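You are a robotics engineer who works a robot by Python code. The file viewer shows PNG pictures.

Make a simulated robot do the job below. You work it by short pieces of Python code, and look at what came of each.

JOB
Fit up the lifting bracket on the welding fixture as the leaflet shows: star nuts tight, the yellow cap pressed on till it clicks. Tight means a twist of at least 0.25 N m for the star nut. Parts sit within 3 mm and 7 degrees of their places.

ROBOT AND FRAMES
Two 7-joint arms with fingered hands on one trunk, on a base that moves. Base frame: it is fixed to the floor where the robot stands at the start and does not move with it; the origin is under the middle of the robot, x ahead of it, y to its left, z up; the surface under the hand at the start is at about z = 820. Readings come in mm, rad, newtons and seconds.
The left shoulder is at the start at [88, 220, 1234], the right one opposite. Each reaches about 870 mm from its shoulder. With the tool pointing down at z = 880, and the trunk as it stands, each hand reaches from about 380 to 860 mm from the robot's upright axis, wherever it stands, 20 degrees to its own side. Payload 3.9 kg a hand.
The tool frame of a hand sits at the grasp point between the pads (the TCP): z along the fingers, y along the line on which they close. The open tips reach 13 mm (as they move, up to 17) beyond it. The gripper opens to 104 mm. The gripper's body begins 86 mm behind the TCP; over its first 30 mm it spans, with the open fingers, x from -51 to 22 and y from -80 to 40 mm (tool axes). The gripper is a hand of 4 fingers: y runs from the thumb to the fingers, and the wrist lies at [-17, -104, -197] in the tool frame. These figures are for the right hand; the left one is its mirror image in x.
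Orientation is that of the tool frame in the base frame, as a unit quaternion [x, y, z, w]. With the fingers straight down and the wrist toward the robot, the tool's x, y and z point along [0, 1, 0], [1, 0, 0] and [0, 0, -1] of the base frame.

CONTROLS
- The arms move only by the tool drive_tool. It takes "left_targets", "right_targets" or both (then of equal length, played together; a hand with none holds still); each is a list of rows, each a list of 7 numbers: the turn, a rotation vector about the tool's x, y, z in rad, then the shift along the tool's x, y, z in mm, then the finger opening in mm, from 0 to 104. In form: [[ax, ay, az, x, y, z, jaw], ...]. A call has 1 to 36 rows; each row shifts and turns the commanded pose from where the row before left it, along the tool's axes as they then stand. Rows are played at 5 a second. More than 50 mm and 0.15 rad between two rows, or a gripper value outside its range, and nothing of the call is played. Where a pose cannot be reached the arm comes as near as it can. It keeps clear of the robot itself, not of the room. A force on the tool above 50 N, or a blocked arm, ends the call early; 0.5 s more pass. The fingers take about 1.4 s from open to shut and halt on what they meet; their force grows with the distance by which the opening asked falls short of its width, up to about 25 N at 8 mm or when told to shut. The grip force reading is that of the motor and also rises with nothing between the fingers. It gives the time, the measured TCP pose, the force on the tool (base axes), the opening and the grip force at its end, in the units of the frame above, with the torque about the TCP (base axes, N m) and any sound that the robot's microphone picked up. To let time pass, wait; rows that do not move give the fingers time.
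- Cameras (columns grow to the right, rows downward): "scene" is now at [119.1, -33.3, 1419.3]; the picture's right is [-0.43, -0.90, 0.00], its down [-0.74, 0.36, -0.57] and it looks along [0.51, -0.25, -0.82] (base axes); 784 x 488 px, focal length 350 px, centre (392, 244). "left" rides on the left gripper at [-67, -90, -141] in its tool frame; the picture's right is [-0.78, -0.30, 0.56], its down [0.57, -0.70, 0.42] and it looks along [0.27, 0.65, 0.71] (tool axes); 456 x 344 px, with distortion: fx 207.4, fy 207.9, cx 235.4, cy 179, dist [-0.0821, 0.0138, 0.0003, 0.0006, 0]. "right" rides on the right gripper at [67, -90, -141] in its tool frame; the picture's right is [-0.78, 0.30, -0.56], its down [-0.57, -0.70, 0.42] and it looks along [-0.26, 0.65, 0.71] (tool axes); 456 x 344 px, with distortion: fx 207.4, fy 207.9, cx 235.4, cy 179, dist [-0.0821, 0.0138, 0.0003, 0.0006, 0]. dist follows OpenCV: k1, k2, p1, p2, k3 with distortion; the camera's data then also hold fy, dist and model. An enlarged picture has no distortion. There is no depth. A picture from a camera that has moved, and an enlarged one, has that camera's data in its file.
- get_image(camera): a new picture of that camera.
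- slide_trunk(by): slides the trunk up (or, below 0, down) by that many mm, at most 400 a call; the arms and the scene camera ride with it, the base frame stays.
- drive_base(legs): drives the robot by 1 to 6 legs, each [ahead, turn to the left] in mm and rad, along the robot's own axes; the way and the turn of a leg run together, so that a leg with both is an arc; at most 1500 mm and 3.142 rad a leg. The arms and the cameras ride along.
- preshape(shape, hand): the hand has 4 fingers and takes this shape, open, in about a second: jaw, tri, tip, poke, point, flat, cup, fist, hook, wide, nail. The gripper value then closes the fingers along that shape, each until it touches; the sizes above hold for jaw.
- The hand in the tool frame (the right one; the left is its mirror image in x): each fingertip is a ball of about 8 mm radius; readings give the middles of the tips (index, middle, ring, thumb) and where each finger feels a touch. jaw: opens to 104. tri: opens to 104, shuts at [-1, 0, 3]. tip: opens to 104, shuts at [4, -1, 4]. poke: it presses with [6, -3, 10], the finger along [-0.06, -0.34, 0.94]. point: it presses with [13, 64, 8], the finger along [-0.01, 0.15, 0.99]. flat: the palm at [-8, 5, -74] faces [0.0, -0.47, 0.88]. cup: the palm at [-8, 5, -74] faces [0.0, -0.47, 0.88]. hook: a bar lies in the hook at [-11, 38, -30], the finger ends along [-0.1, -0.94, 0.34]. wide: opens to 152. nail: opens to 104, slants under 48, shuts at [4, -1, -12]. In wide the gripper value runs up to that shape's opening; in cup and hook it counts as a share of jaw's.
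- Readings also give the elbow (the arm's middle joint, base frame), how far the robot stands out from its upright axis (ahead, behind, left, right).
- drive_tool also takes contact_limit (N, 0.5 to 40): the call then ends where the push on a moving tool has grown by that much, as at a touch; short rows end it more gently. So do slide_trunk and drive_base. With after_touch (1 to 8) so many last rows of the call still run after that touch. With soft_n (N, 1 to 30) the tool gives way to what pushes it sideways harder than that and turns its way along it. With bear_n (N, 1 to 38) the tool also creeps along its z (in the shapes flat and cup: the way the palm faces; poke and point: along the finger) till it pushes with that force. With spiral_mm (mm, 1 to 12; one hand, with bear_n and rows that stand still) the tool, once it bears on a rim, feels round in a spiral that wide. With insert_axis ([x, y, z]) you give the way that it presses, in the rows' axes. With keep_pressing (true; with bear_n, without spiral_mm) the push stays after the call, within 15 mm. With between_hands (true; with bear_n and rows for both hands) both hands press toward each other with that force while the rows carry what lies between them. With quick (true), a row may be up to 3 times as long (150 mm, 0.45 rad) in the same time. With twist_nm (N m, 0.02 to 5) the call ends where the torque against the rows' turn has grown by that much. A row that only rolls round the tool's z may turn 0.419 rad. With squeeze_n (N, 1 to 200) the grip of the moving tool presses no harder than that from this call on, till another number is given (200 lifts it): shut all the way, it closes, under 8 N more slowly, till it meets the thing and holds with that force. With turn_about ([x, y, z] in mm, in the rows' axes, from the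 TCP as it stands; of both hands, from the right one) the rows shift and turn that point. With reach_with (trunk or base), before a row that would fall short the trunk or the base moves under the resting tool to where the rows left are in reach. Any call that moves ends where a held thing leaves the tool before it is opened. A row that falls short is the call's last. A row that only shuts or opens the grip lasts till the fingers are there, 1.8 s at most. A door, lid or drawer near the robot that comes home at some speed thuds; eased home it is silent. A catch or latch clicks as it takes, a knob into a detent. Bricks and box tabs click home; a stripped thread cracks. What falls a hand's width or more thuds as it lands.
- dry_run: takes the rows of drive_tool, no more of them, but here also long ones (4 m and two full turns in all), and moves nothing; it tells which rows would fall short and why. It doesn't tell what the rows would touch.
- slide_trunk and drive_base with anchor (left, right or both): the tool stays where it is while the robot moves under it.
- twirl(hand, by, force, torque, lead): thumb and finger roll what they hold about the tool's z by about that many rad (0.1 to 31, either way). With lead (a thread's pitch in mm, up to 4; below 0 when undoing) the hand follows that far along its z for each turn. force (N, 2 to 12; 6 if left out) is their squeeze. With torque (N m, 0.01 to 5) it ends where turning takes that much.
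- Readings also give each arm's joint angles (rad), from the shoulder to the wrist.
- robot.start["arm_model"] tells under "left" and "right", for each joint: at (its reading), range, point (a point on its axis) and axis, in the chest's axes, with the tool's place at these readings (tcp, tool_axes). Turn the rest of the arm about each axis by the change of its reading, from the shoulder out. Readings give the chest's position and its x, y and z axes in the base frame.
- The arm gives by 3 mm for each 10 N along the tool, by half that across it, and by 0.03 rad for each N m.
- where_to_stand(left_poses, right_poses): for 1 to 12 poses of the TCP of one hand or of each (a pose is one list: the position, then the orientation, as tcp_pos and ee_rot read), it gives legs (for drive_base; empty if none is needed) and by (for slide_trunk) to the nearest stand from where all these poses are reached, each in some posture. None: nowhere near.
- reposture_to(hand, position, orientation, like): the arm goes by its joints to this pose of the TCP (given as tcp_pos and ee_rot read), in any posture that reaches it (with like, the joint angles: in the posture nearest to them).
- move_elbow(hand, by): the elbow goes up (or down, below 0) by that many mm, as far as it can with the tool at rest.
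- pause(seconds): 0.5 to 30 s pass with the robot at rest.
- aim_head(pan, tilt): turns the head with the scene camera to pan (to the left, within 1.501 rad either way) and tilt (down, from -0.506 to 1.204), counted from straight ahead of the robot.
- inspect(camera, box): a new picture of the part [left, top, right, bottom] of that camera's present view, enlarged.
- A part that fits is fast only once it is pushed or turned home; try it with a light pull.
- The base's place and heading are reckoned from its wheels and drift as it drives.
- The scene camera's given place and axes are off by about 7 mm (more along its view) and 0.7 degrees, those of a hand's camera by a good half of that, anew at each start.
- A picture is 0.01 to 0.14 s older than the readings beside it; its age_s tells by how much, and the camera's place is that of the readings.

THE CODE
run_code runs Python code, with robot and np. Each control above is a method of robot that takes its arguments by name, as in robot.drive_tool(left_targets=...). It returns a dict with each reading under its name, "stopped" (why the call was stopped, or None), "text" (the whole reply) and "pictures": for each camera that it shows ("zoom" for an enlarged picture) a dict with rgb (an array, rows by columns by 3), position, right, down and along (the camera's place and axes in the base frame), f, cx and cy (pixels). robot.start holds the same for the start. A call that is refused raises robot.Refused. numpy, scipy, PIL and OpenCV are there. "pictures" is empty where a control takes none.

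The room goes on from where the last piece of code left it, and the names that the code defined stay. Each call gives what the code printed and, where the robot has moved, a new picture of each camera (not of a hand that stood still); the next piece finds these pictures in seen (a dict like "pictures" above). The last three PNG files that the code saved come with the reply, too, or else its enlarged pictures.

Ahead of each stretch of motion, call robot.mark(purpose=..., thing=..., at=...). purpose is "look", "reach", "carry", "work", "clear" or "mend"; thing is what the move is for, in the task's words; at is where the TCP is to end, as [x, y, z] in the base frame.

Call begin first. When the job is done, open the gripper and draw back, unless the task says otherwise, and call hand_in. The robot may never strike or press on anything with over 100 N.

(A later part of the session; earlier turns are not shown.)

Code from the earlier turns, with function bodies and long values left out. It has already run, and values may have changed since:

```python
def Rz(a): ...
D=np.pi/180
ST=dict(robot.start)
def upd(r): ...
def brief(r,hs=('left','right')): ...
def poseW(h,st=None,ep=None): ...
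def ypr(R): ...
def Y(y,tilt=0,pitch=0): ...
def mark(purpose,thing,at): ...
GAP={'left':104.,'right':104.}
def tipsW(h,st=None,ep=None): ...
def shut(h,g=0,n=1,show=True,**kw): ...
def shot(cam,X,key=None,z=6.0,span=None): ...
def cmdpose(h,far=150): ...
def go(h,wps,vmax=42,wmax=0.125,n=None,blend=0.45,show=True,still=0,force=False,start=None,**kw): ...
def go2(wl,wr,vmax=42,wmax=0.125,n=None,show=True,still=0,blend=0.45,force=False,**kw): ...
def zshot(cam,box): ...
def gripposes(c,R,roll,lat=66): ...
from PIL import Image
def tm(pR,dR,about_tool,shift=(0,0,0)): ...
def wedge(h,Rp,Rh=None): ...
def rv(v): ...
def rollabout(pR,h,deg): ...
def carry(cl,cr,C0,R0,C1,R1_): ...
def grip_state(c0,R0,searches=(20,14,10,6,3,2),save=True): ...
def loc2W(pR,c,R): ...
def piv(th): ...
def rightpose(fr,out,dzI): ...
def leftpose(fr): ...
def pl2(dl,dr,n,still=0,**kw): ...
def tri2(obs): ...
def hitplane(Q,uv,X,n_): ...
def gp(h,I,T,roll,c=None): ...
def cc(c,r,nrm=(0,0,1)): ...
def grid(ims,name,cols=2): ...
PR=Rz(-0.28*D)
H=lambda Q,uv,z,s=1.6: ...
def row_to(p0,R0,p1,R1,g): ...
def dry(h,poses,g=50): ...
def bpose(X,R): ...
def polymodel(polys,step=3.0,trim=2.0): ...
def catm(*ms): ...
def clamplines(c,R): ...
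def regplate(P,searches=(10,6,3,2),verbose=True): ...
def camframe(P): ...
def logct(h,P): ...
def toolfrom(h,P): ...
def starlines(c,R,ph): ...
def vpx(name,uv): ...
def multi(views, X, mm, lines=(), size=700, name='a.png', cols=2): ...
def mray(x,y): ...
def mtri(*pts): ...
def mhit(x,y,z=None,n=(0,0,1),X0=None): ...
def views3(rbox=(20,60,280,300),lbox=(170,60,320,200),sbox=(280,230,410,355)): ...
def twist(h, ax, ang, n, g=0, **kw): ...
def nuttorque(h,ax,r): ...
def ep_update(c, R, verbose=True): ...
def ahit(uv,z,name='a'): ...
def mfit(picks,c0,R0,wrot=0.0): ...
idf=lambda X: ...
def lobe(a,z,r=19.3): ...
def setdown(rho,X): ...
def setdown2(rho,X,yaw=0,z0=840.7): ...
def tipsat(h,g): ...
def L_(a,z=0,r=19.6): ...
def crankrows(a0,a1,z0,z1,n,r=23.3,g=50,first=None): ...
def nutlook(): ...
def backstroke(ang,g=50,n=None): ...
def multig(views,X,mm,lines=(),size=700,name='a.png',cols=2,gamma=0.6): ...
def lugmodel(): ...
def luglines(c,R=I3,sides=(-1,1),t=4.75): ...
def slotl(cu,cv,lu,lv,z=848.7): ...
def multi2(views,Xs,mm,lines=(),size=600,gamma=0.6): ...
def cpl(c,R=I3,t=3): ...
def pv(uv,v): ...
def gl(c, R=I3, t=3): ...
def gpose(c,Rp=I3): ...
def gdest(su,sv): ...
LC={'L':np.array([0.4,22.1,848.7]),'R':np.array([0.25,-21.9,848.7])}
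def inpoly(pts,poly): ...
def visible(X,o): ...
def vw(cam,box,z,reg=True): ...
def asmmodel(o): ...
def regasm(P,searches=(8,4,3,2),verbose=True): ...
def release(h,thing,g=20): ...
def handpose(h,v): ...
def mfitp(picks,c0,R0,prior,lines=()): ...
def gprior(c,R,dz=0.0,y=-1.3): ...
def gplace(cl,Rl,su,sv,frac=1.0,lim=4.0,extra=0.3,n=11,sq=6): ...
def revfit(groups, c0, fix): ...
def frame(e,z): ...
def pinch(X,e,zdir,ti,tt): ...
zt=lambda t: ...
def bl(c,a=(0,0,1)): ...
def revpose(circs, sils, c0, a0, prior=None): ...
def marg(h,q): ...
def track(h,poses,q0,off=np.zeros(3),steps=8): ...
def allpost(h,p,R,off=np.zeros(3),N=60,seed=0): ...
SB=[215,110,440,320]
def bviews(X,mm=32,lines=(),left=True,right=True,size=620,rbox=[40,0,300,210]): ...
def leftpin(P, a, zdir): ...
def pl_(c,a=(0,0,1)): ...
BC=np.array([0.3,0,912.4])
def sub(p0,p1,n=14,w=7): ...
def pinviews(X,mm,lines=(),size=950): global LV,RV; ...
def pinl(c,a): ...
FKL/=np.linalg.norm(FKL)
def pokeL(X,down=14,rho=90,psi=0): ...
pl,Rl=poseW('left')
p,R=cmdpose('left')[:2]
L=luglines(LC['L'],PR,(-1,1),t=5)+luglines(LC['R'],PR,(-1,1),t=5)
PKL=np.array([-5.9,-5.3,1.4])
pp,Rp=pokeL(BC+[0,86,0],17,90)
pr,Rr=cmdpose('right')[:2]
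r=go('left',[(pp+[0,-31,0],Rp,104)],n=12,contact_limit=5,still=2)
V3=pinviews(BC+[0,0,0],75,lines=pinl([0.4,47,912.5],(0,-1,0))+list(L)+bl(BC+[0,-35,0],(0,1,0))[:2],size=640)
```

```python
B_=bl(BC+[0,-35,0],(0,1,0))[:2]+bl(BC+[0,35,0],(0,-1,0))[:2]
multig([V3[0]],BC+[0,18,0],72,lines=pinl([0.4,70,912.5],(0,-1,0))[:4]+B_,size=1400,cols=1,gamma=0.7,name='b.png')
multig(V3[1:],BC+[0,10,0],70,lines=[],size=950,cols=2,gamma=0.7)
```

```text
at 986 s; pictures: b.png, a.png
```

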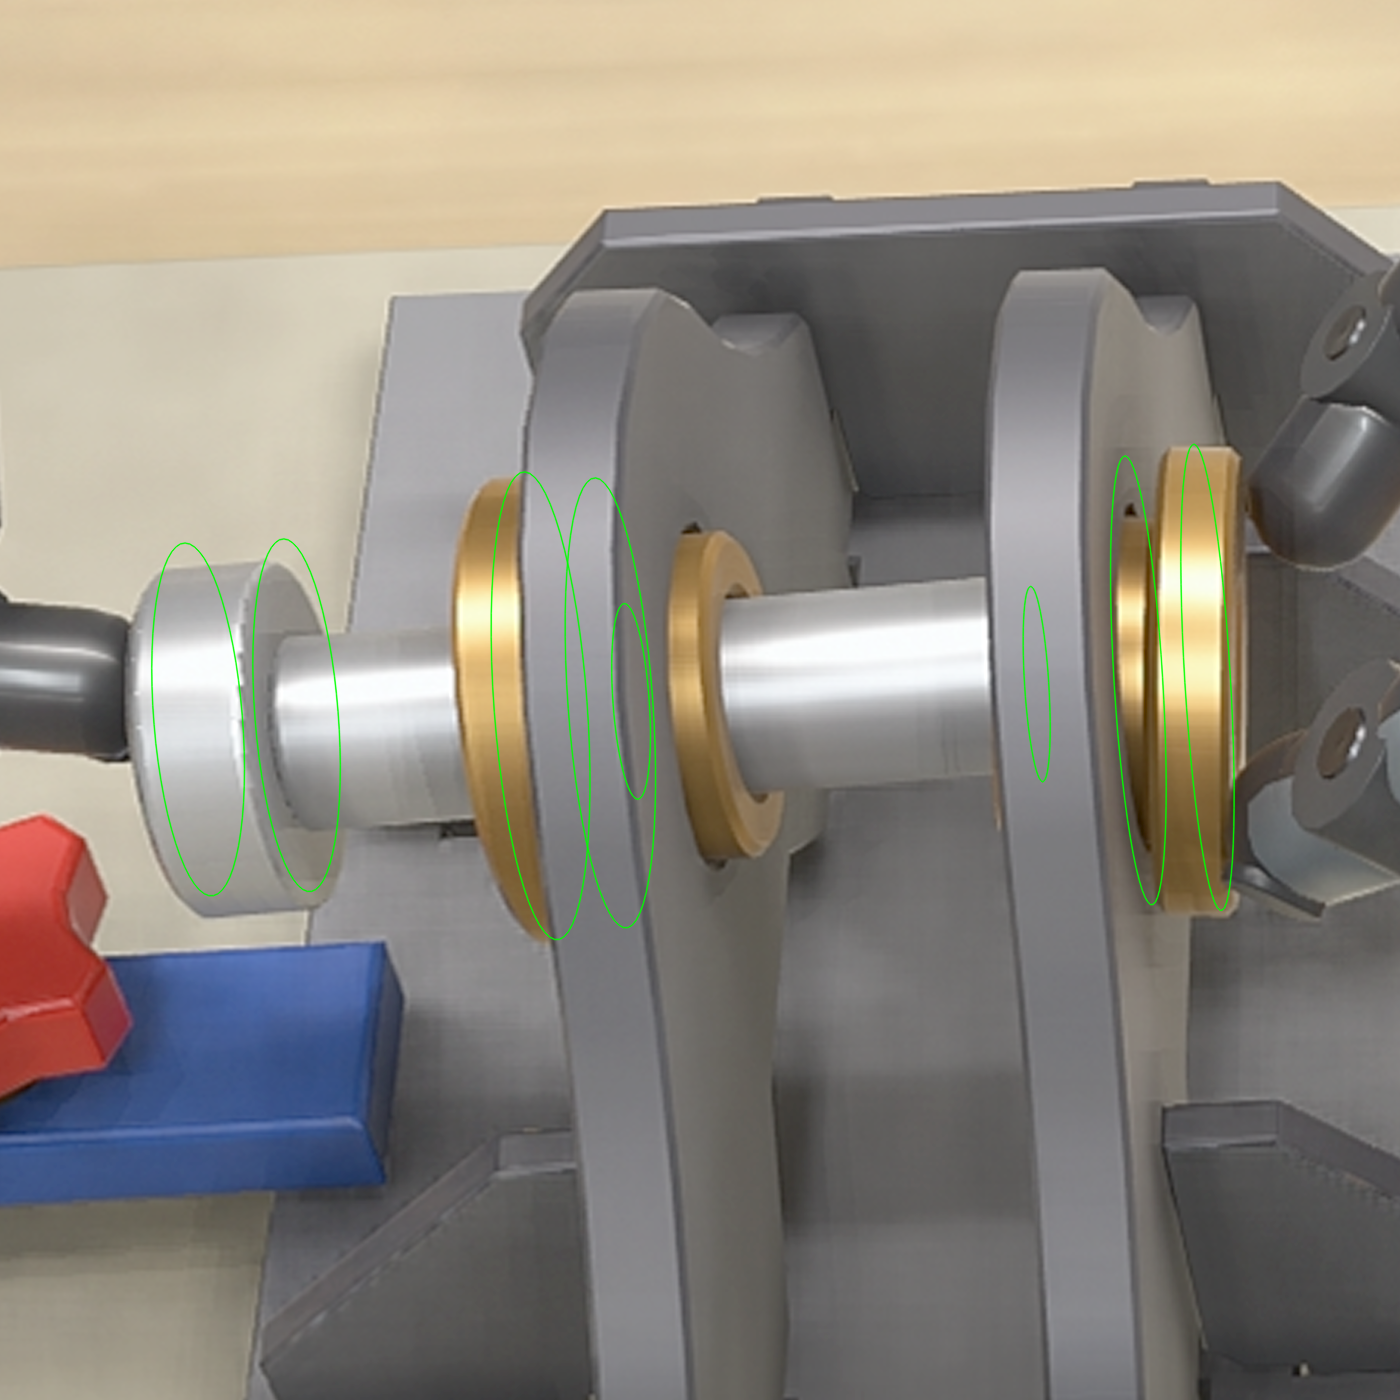

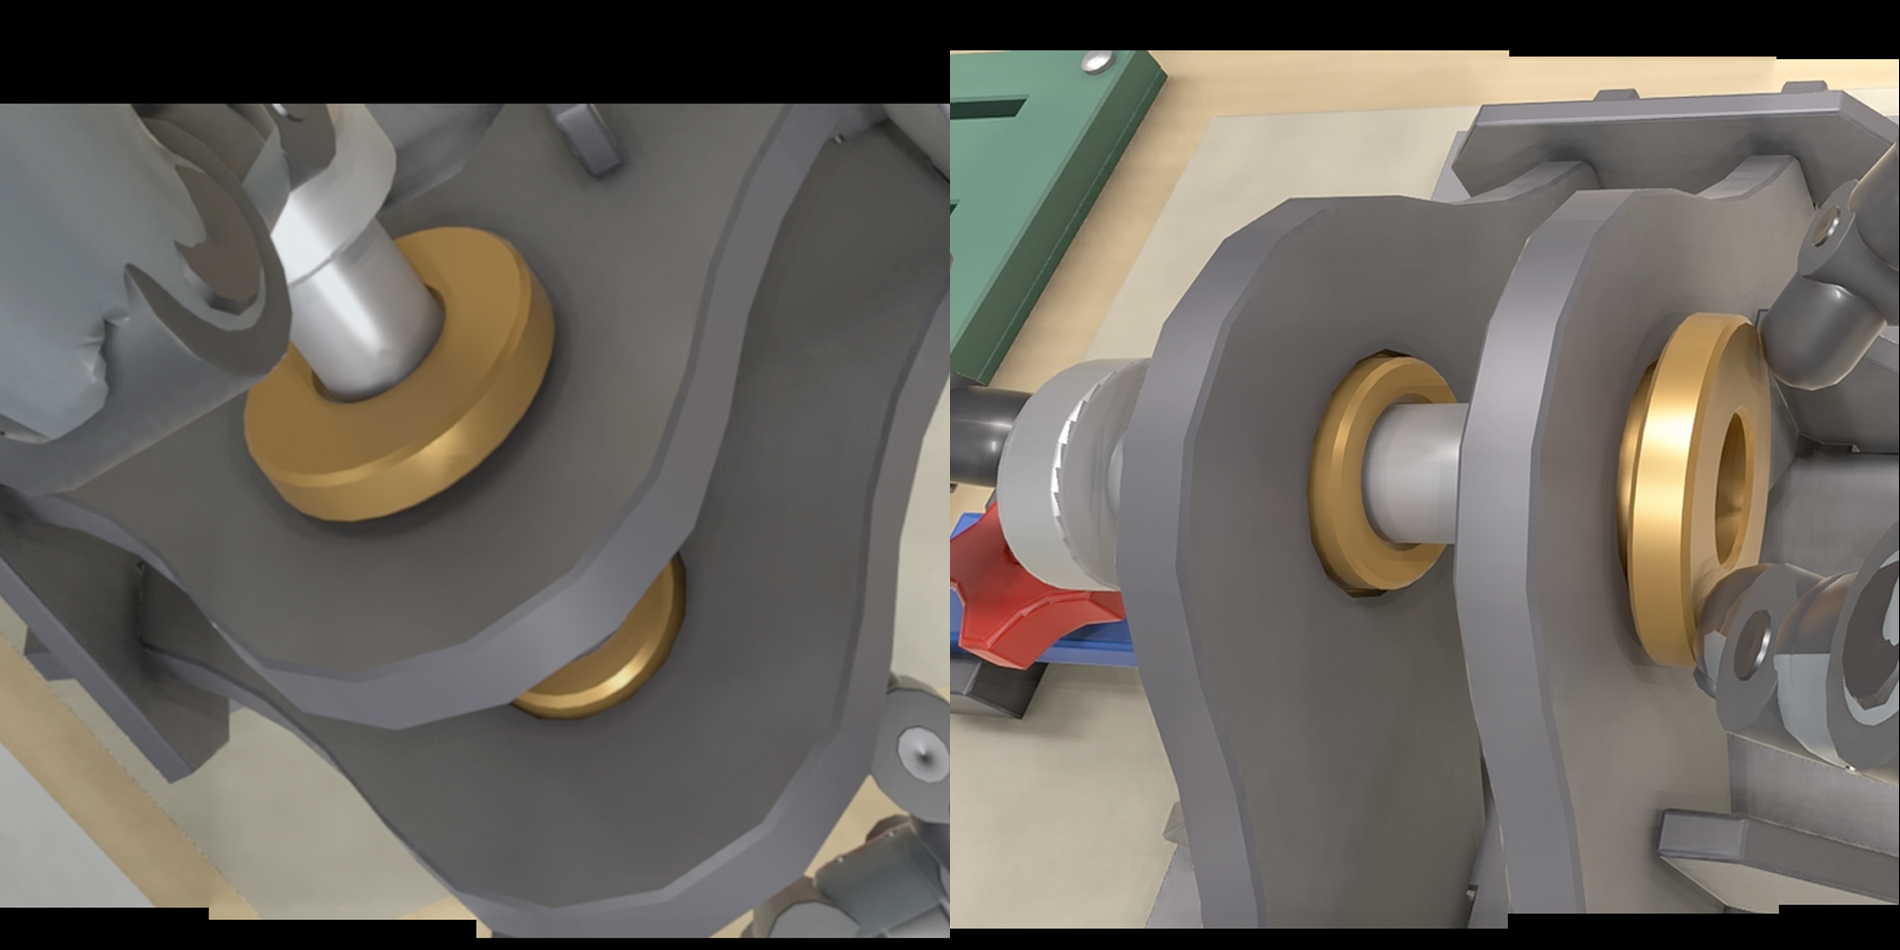

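```python
p,R=cmdpose('left')[:2]; pr,Rr=cmdpose('right')[:2]; print(p,pr)
mark('work','pin',p+[0,-8,2])
r=go2([(p+[0.5,-3,1.8],R,104),(p+[0.5,-8,2.5],R,104)],[(pr+[0,1,0],Rr,27)],n=10,contact_limit=9,still=2)
print(tipsW('left')[0],tipsW('right')[[0,3]])
def sview(X=BC+[0,10,0],mm=72,lines=(),size=1200):
    v=vw('scene',SB,6); multig([v],X,mm,lines=lines,size=size,cols=1,gamma=0.7); return v
v=sview(lines=pinl([0.4,63,912.5],(0,-1,0))+B_)
```

```text
[ -6.17  82.35 908.5 ] [  1.23 -50.82 912.31]
t 988.9 stopped: None
left W [ -4.34  74.63 912.4 ] yaw/tilt [92.93 -2.24 53.19] F [ 0.27  0.42 -0.2 ] T [-0.02  0.02 -0.04] gap 0.0 grip 0.1
   tips [[-6.7, 3.5, 5.2], [10.8, -3.0, -45.5], [29.5, -7.3, -54.3], [-6.7, -2.9, -39.9]] q [1.417, 1.382, -1.74, 1.943, 1.789, -0.85, 2.377]
right W [  1.07 -50.32 912.2 ] yaw/tilt [-16.36  44.97  10.42] F [-0.54  0.01  0.2 ] T [ 0.02 -0.02  0.03] gap 25.0 grip 0.0
   tips [[9.4, 20.9, 4.4], [-11.2, -3.9, -45.3], [-30.7, -7.1, -55.5], [-0.6, -23.2, 2.3]] q [0.684, 0.616, -1.093, 1.836, 0.361, -0.806, 1.843]
   >> left_mean force: [-0.14, 0.54, -0.33]
   >> right_mean force: [-0.85, -0.18, 0.38]
   >> right_touch: [-, -, -, [4.2, -25.4, 11.2]]
   >> left joints allow a turn about the tool's z of: [6.283, -1.571]
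   >> right joints allow a turn about the tool's z of: [2.094, -2.793]
   >> stops so far: 1, the hardest at 76 N
[  2.68  72.92 906.75] [[ 23.52 -44.01 913.11]
 [-21.72 -45.5  913.14]]
n 353 inl 0.91 c [  1.34   0.31 847.06] ypr [ 0.12 -0.07  0.21]
at 989 s; pictures: scene, right, left, a.png
```

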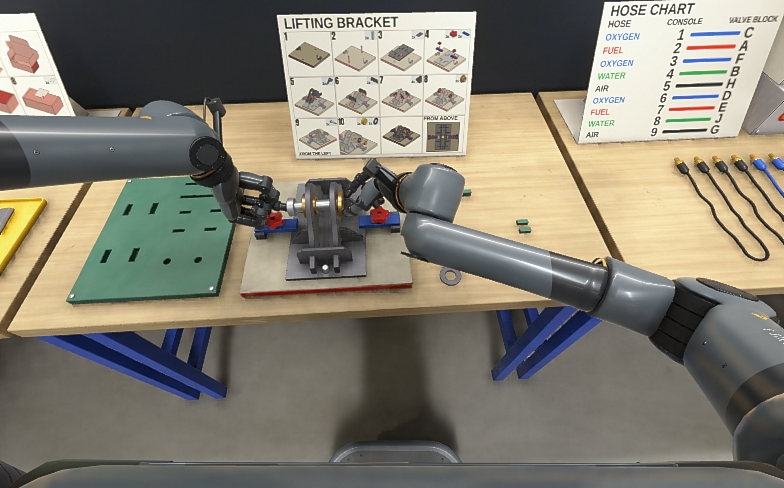

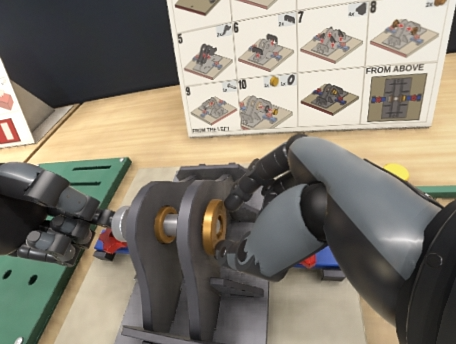

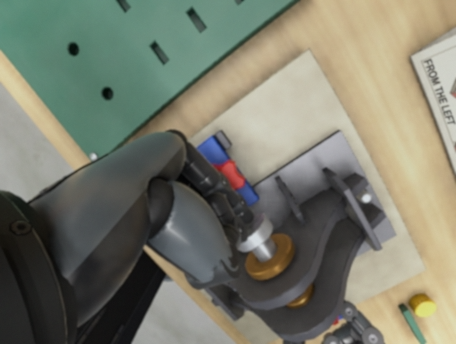

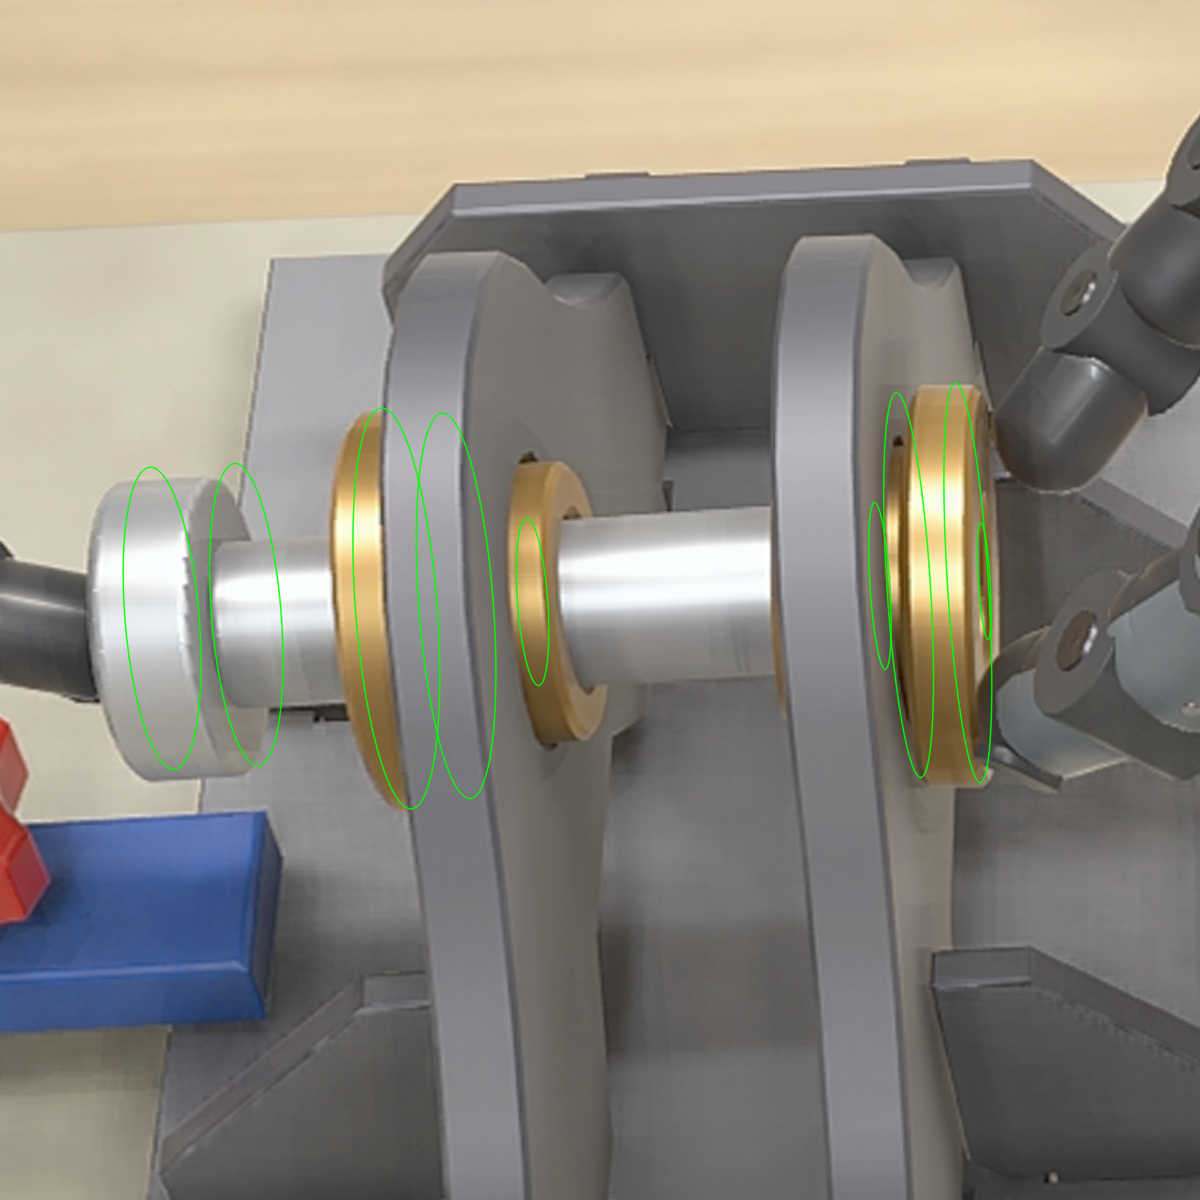

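```python
p,R=cmdpose('left')[:2]; pr,Rr=cmdpose('right')[:2]; print(p,pr)
mark('work','pin',p+[-1,-18,5])
r=go2([(p+[-0.5,-6,3.5],R,104),(p+[-1,-18,5],R,104)],[(pr+[-0.5,1.2,0],Rr,27)],n=13,contact_limit=9,still=2)
print(tipsW('left')[0],tipsW('right')[[0,3]])
v=sview(BC,lines=pinl([0.4,47,912.5],(0,-1,0))+B_+list(L))
```

```text
[ -5.43  74.65 911.18] [  1.45 -49.44 911.8 ]
t 992.4 stopped: None
left W [ -6.21  56.88 915.5 ] yaw/tilt [92.77 -2.2  53.24] F [-0.11  1.13  0.9 ] T [ 0.   -0.03 -0.01] gap 0.0 grip 0.0
   tips [[-7.5, 0.8, 3.2], [10.8, -3.0, -45.5], [29.5, -7.3, -54.3], [-6.1, -3.5, -39.9]] q [1.428, 1.365, -1.733, 1.967, 1.763, -0.852, 2.436]
right W [  0.07 -47.71 913.7 ] yaw/tilt [-16.36  44.97  10.42] F [ 0.5  -1.31 -0.7 ] T [-0.03 -0.01  0.04] gap 27.8 grip 0.0
   tips [[8.8, 20.5, 3.7], [-11.2, -3.9, -45.3], [-29.3, -7.3, -54.0], [0.0, -21.8, 2.9]] q [0.684, 0.611, -1.093, 1.838, 0.36, -0.812, 1.843]
   >> left_mean force: [-0.01, 0.83, 0.24]
   >> left_touch: [[-6.7, -3.2, 9.5], -, -, -]
   >> right_mean force: [-0.72, -1.34, -0.12]
   >> right_touch: [-, -, -, [5.2, -22.6, 8.5]]
   >> left joints allow a turn about the tool's z of: [6.283, -1.571]
   >> right joints allow a turn about the tool's z of: [2.094, -2.793]
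   >> stops so far: 1, the hardest at 76 N
[  1.47  55.17 913.23] [[ 21.99 -42.24 914.72]
 [-21.22 -42.26 914.47]]
n 353 inl 0.94 c [  1.35   0.35 846.98] ypr [ 0.14 -0.04  0.14]
at 992 s; pictures: scene, left, a.png
```

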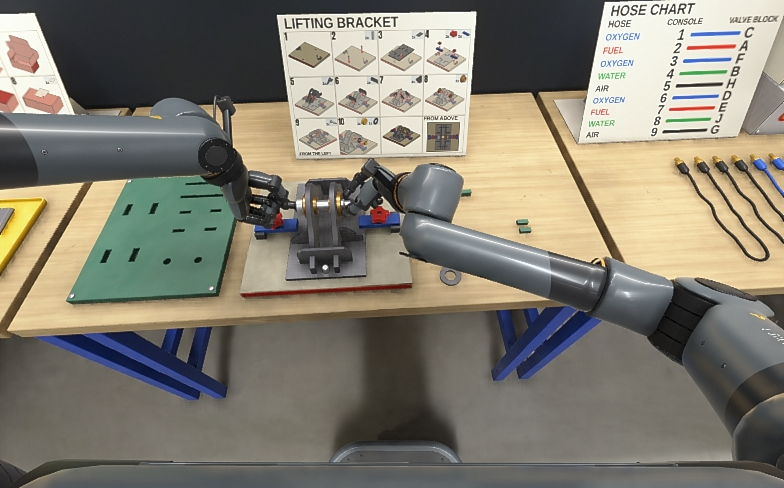

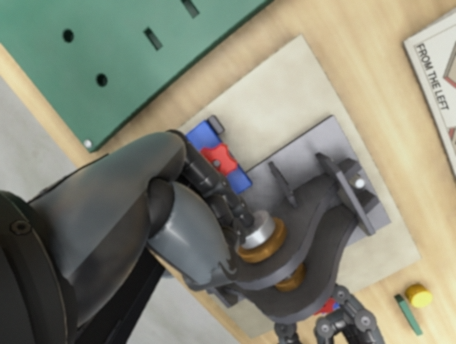

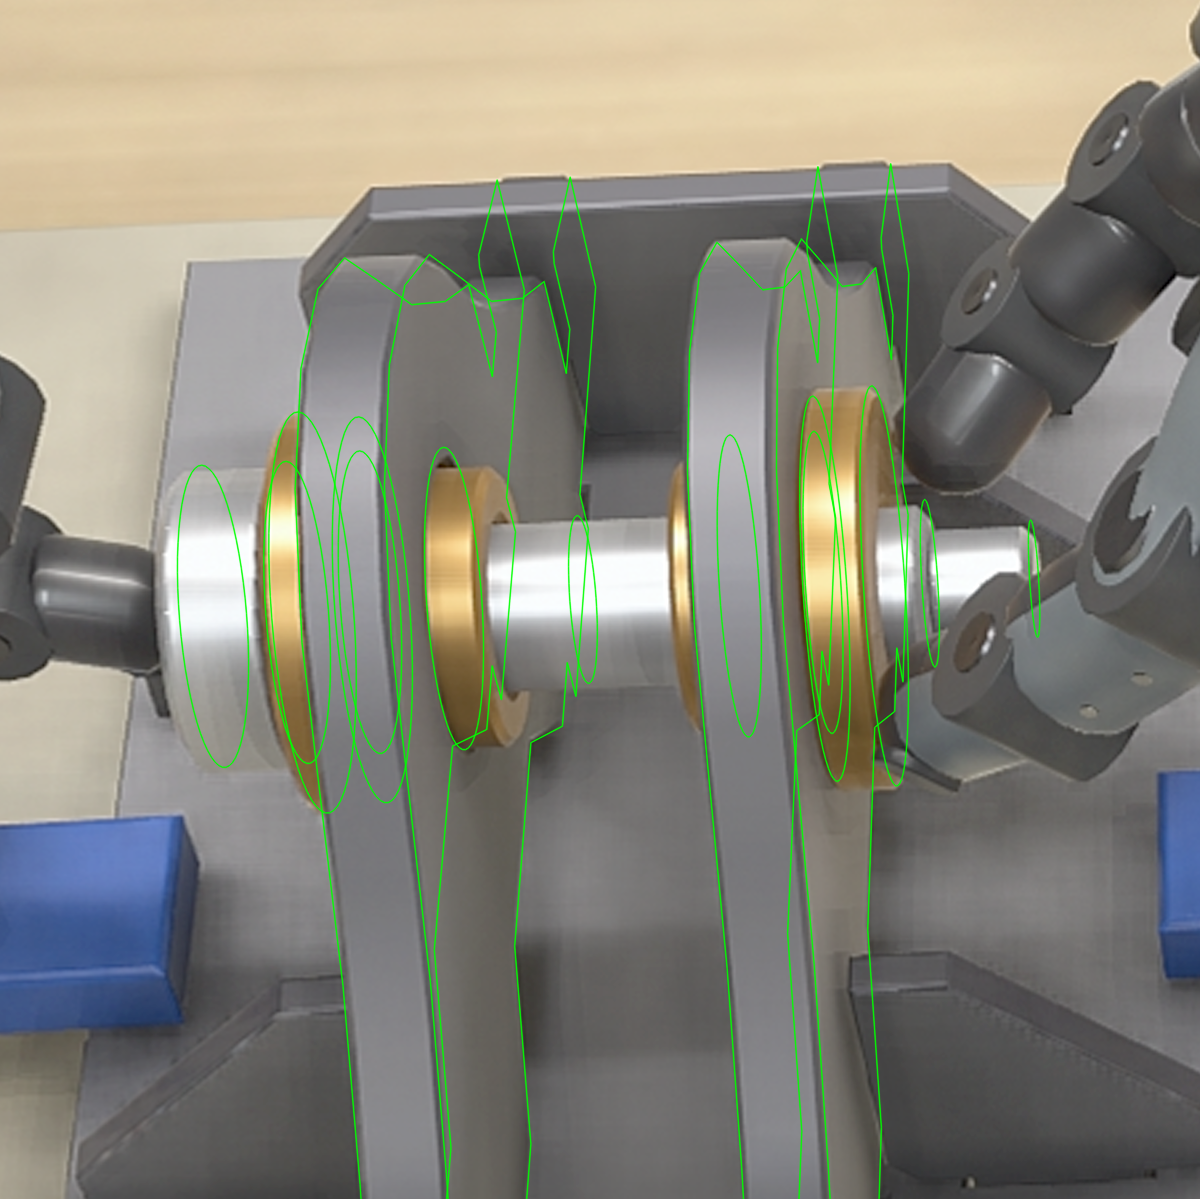

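```python
p,R=cmdpose('left')[:2]
mark('work','pin',p+[-0.5,-1.3,0])
r=go('left',[(p+[-0.5,-1.3,0],R,104)],n=2,contact_limit=9,show=False); print(r['stopped'],r['left_force'],r['right_force'])
WS=np.array([-119,-237,820.3])
def tilted(ed,tilt):
    e=Rz(ed*D)@[1,0,0]; xs=np.cross(e,[0,0,-1.])    # index side for the right hand
    return e,np.array([0,0,-1.])*np.cos(tilt*D)-xs*np.sin(tilt*D)
e,zd=tilted(65,15); ph,Rh=pinch(WS+[0,0,55],e,zd,[9.8,32,4],[0,-33,3]); print(ph,ypr(Rh),Rh.T@[0,0,-1])
pr,Rr=cmdpose('right')[:2]
mark('reach','washer',ph)
r=go('right',[(pr+[0,-22,14],Rr,34),(np.array([-50,-150,955.]),Y(15,30,5),44),(ph+[0,0,25],Rh,52),(ph,Rh,52)],vmax=30,wmax=0.13,show=False); assert not r['stopped']
r=upd(robot.preshape(shape='nail',hand='right')); GAP['right']=104; brief(r)
v=sview(BC,lines=pinl([0.4,47,912.5],(0,-1,0))+B_+list(L),size=900); Image.open('a.png').save('b.png')
V=[(shot('right',WS,z=5),idf,idf),(shot('scene',WS,z=6),idf,idf)]
multig(V,WS,42,lines=[],size=800,cols=2,gamma=0.9)
```

```text
None [0.2, 0.5, 1.2] [-0.9, -1.4, 0.1]
[-115.64 -238.89  879.95] [ 56.13 -14.7   -3.15] [ 0.25 -0.05  0.97]
t 997.9 stopped: None
left W [ -7.33  55.06 916.8 ] yaw/tilt [92.72 -2.07 53.11] F [ 0.17  1.78 -0.3 ] T [-0.   -0.02 -0.02] gap 0.0 grip 0.0
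   tips [[-7.5, 0.6, 2.8], [10.8, -3.0, -45.5], [29.5, -7.3, -54.3], [-6.4, -3.9, -40.1]] q [1.433, 1.367, -1.731, 1.97, 1.765, -0.857, 2.442]
right W [-115.63 -237.76  880.  ] yaw/tilt [ 56.06 -14.86  -3.08] F [ 0.4  -0.49 -0.3 ] T [ 0.   -0.01  0.02] gap 95.3 grip 0.1
   tips [[12.6, 57.4, 3.0], [-11.2, -3.9, -45.3], [-29.3, -7.3, -54.0], [-0.2, -59.6, 1.7]] q [0.771, 1.321, -1.391, 2.334, 0.382, -0.63, 0.559]
   >> left_touch: [[-6.8, -4.5, 8.1], -, -, -]
   >> stops so far: 1, the hardest at 76 N
n 397 inl 0.93 c [  1.29   0.28 847.05] ypr [ 0.13 -0.14  0.17]
at 998 s; pictures: scene, right, b.png, a.png
```

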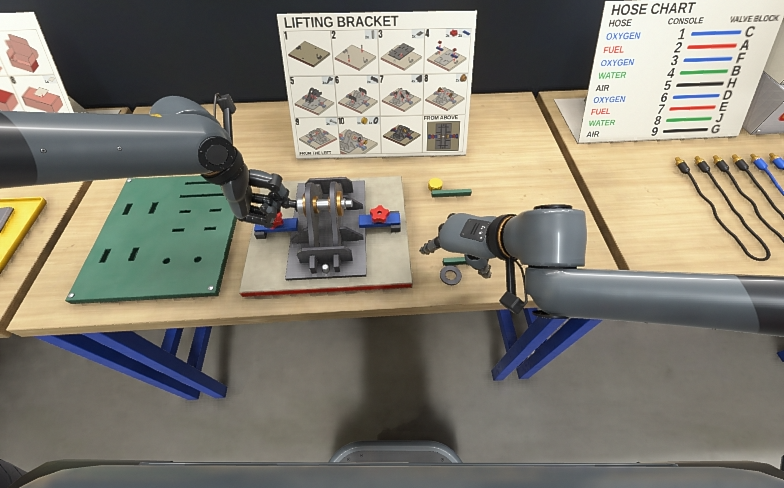

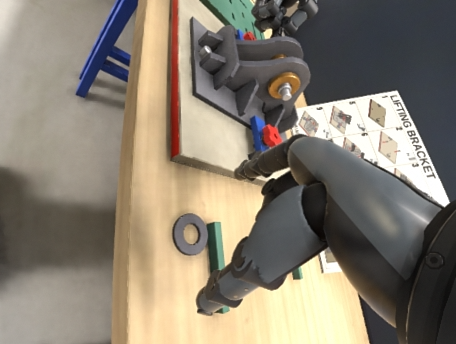

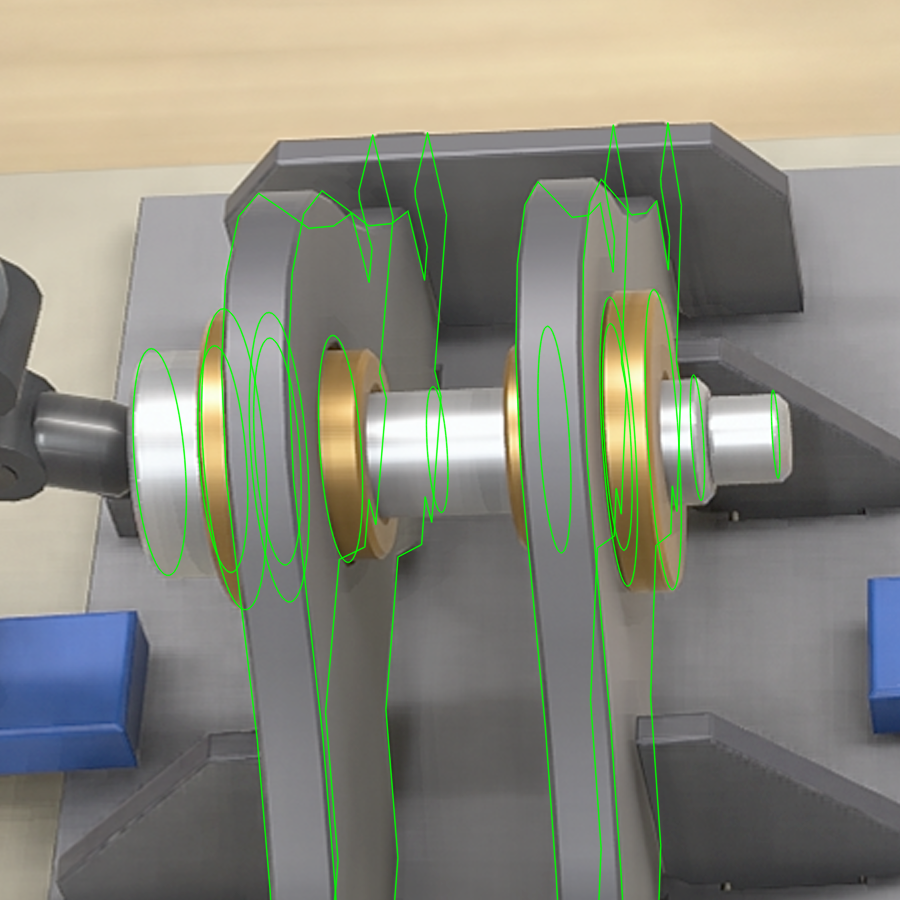

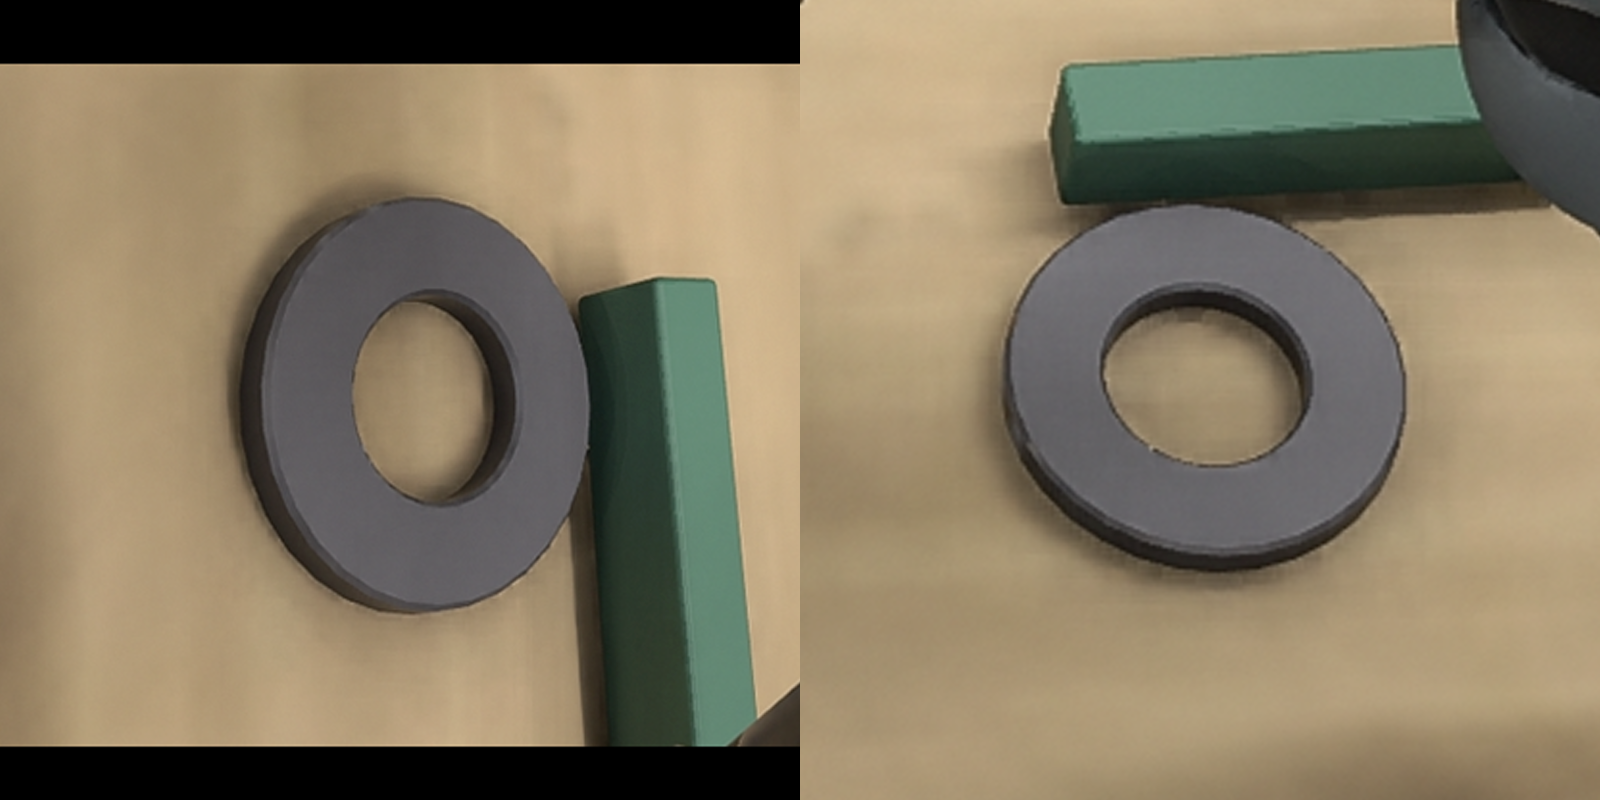

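```python
gR={'top':(21,824,[(266,400),(300,265),(420,199),(530,245),(588,400),(555,535),(440,607),(310,555)]),'bot':(21,820.5,[(240,400),(262,290),(270,540),(340,600)]),'it':(11,824,[(353,400),(425,289),(495,325),(521,400),(445,507)]),'ib':(11,820.5,[(493,400),(465,325),(475,475)])}
gS={'top':(21,824,[(1010,350),(1080,238),(1195,205),(1330,255),(1404,380),(1350,505),(1215,552),(1070,492)]),'bot':(21,820.5,[(1215,572),(1090,527),(1340,530)]),'it':(11,824,[(1101,370),(1195,283),(1312,375),(1210,467)]),'ib':(11,820.5,[(1200,306),(1130,332),(1275,335)])}
x=revfit(gR,WS[:2],{'bot':820.8,'it':('top',0),'ib':('bot',0)})
x=revfit(gS,WS[:2],{'bot':820.8,'it':('top',0),'ib':('bot',0)})
x=revfit({k:(gR[k][0],gR[k][1],gR[k][2]+gS[k][2]) for k in gR},WS[:2],{'it':('top',0),'ib':('bot',0)})
print(mhit(585,298,820.3),mhit(590,450,820.3),mhit(1065,203,820.3))
for g in (60,52,48,44,40,30):
    t=robot.dry_run(right_targets=[[0,0,0,0,0,0,g]])['text']; print(g,t[:200])
```

```text
axis [-117.7 -237.3] {'top': [20.9, 825.0], 'bot': [21.2, 820.8], 'it': [11.0, 825.0], 'ib': [10.8, 820.8]} rms 0.28
axis [-118.  -237.4] {'top': [20.6, 823.8], 'bot': [21.1, 820.8], 'it': [11.0, 823.8], 'ib': [10.2, 820.8]} rms 0.18
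axis [-118.9 -237.2] {'top': [20.6, 826.1], 'bot': [21.4, 822.9], 'it': [10.9, 826.1], 'ib': [10.2, 822.9]} rms 0.40
[ -92.08 -225.91  820.3 ] [ -93.01 -243.06  820.3 ] [ -94.24 -226.23  820.3 ]
60 every row is in reach
right fingertips at the last pose, as now bent (base frame): [[329.0, -367.0, 877.0], [283.0, -412.0, 927.0], [289.0, -428.0, 939.0], [240.0, -445.0, 876.0]]
52 every row is in reach
right fingertips at the last pose, as now bent (base frame): [[329.0, -367.0, 877.0], [283.0, -412.0, 927.0], [289.0, -428.0, 939.0], [240.0, -445.0, 876.0]]
48 every row is in reach
right fingertips at the last pose, as now bent (base frame): [[329.0, -367.0, 877.0], [283.0, -412.0, 927.0], [289.0, -428.0, 939.0], [240.0, -445.0, 876.0]]
44 every row is in reach
right fingertips at the last pose, as now bent (base frame): [[329.0, -367.0, 877.0], [283.0, -412.0, 927.0], [289.0, -428.0, 939.0], [240.0, -445.0, 876.0]]
40 every row is in reach
right fingertips at the last pose, as now bent (base frame): [[329.0, -367.0, 877.0], [283.0, -412.0, 927.0], [289.0, -428.0, 939.0], [240.0, -445.0, 876.0]]
30 every row is in reach
right fingertips at the last pose, as now bent (base frame): [[329.0, -367.0, 877.0], [283.0, -412.0, 927.0], [289.0, -428.0, 939.0], [240.0, -445.0, 876.0]]
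at 998 s; pictures: scene
```

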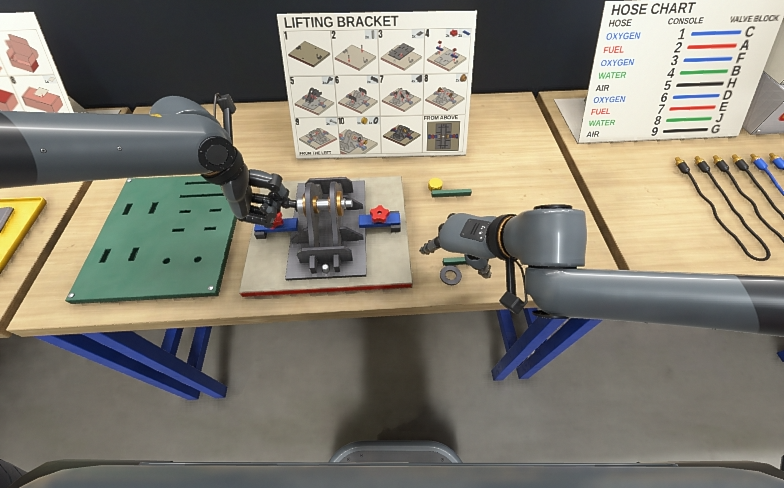

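```python
WS=np.array([-117.9,-237.3,820.3])
e,zd=tilted(66,13); ph,Rh=pinch(WS+[0,0,22],e,zd,[9.6,30,4],[0,-31,3])
mark('reach','washer',ph-[0,0,13])
r=go('right',[(ph,Rh,50)],vmax=14,still=1)
tw=tipsW('right')[[0,3]]; print(tw,tw.mean(0))
V=[(shot('right',WS+[0,0,10],z=3.5),idf,idf),(shot('scene',WS,z=6),idf,idf)]
multig(V,WS+[0,0,10],50,lines=[cc(WS+[0,0,4],21,(0,0,1))],size=800,cols=2,gamma=0.7)
```

```text
t 1000.1 stopped: None
right W [-115.03 -238.49  846.1 ] yaw/tilt [ 57.07 -12.56  -2.92] F [-0.76  0.03  0.  ] T [ 0.01 -0.02  0.01] gap 52.8 grip 0.1
   tips [[10.2, 30.1, -8.8], [-10.6, -3.0, -47.8], [-29.9, -6.7, -54.9], [-0.5, -32.9, -10.2]] q [0.738, 1.269, -1.414, 2.244, 0.38, -0.565, 0.529]
   >> left_touch: [[-6.0, -4.1, 8.6], -, -, -]
   >> right joints allow a turn about the tool's z of: [2.443, -4.538]
   >> stops so far: 1, the hardest at 76 N
[[-109.17 -207.01  853.96]
 [-134.31 -265.77  854.51]] [-121.74 -236.39  854.24]
at 1000 s; pictures: scene, right, a.png
```

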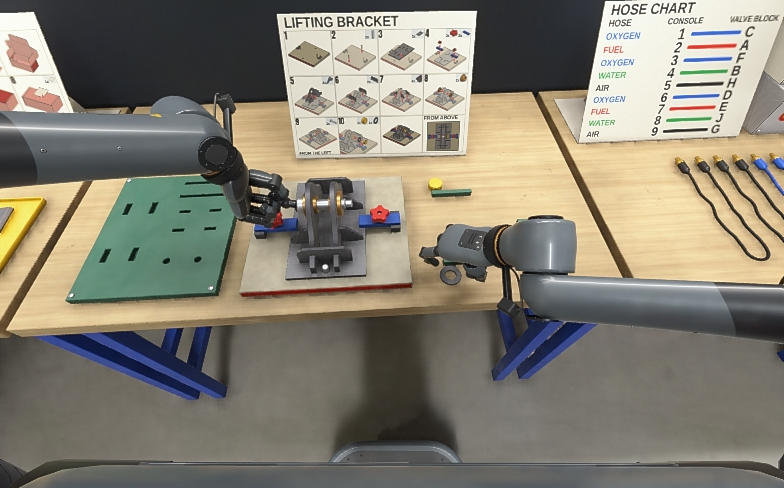

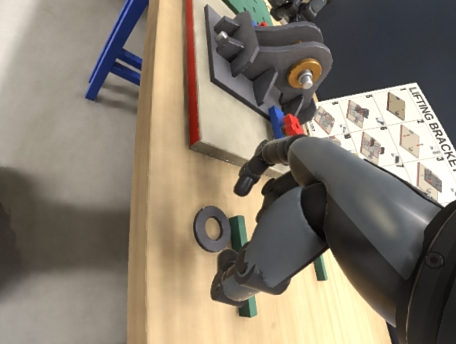

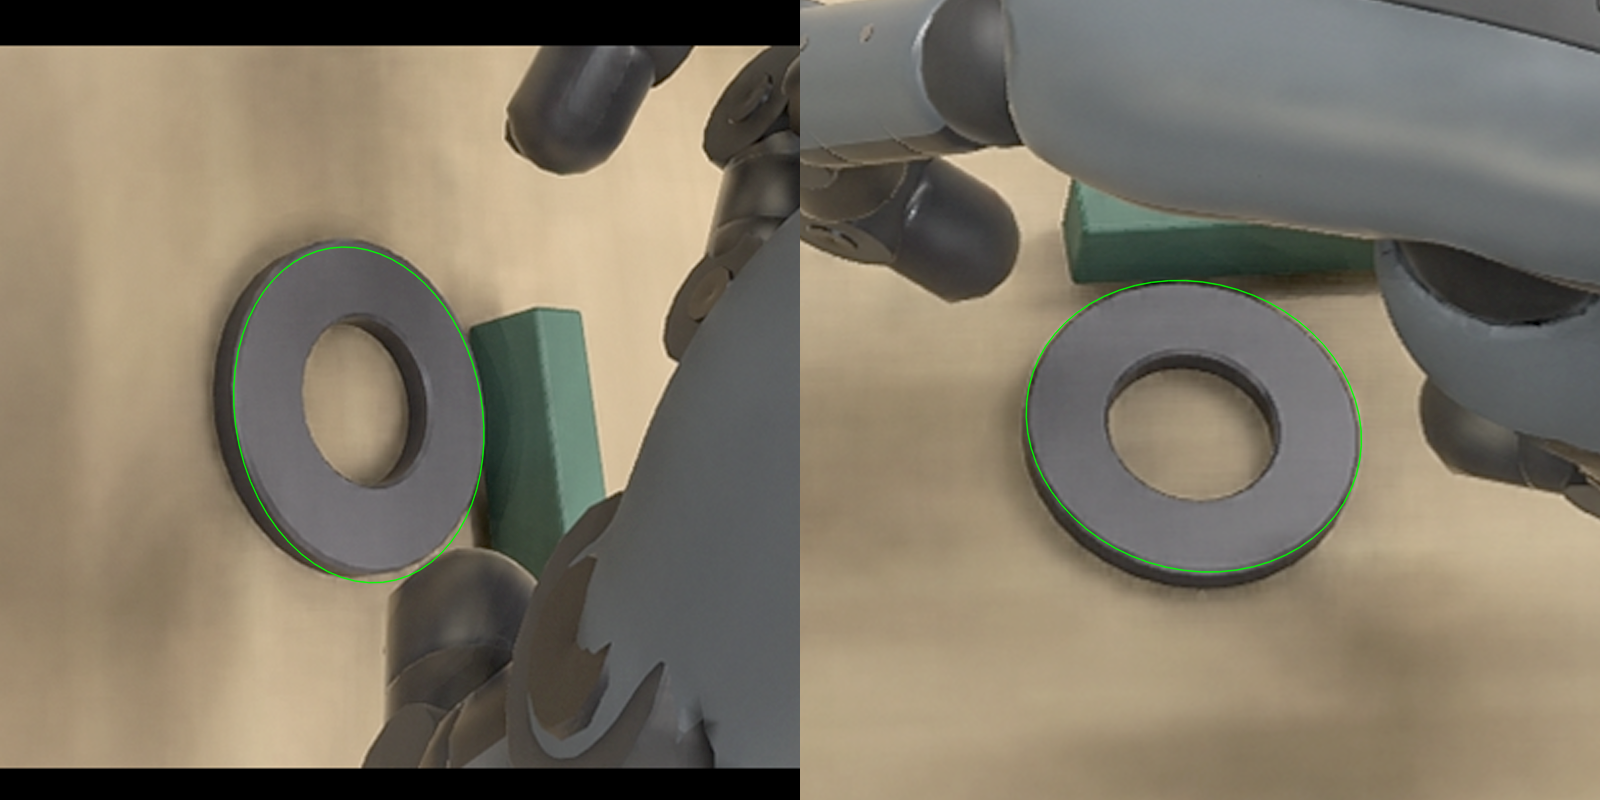

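```python
p,R=cmdpose('right')[:2]; pm,Rm=poseW('right')
tl=(tw-pm)@Rm; mid=p+R@tl.mean(0)
tgt=np.array([-118.7,-236.6,833.0])
r=go('right',[(p+tgt-mid,R,50)],n=4,contact_limit=3); print(tipsW('right')[[0,3]])
r=shut('right',50,n=5,bear_n=3); print(tipsW('right')[[0,3]])
V=[(shot('right',WS+[0,0,5],z=3.5),idf,idf),(shot('scene',WS,z=6),idf,idf)]
multig(V,WS+[0,0,5],50,lines=[cc(WS+[0,0,4],21,(0,0,1))],size=800,cols=2,gamma=0.7)
```

```text
t 1001.4 stopped: None
right W [-111.86 -240.06  825.3 ] yaw/tilt [ 57.08 -12.62  -2.82] F [-0.43 -0.27 -0.5 ] T [-0.02  0.02  0.01] gap 50.3 grip 0.1
   tips [[10.4, 31.0, -9.7], [-11.1, -2.8, -46.0], [-30.6, -6.7, -54.1], [-0.8, -33.7, -11.6]] q [0.7, 1.227, -1.415, 2.183, 0.339, -0.543, 0.529]
   >> left_touch: [[-6.3, -3.5, 7.7], -, -, -]
   >> right joints allow a turn about the tool's z of: [2.618, -0.524]
   >> stops so far: 1, the hardest at 76 N
[[-105.87 -207.62  833.97]
 [-131.62 -268.04  835.16]]
t 1002.8 stopped: None
right W [-112.19 -240.3   819.4 ] yaw/tilt [ 57.07 -12.56  -2.92] F [-0.47 -0.18  2.2 ] T [-0.03  0.04 -0.01] gap 49.9 grip 0.1
   tips [[10.4, 31.0, -9.7], [-11.1, -2.8, -46.0], [-30.6, -6.7, -54.1], [-0.8, -33.7, -11.6]] q [0.691, 1.215, -1.414, 2.166, 0.328, -0.536, 0.527]
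   >> left_mean force: [0.68, 1.1, 0.05]
   >> left_touch: [[-5.5, -4.7, 8.1], -, -, -]
   >> right_mean force: [0.04, 0.14, 0.39]
   >> right_touch: [[13.5, 28.0, -2.4], -, -, [5.1, -29.3, -3.2]]
   >> right joints allow a turn about the tool's z of: [2.618, -0.524]
   >> stops so far: 1, the hardest at 76 N
[[-106.21 -207.88  828.14]
 [-131.96 -268.3   829.2 ]]
at 1003 s; pictures: scene, right, a.png
```

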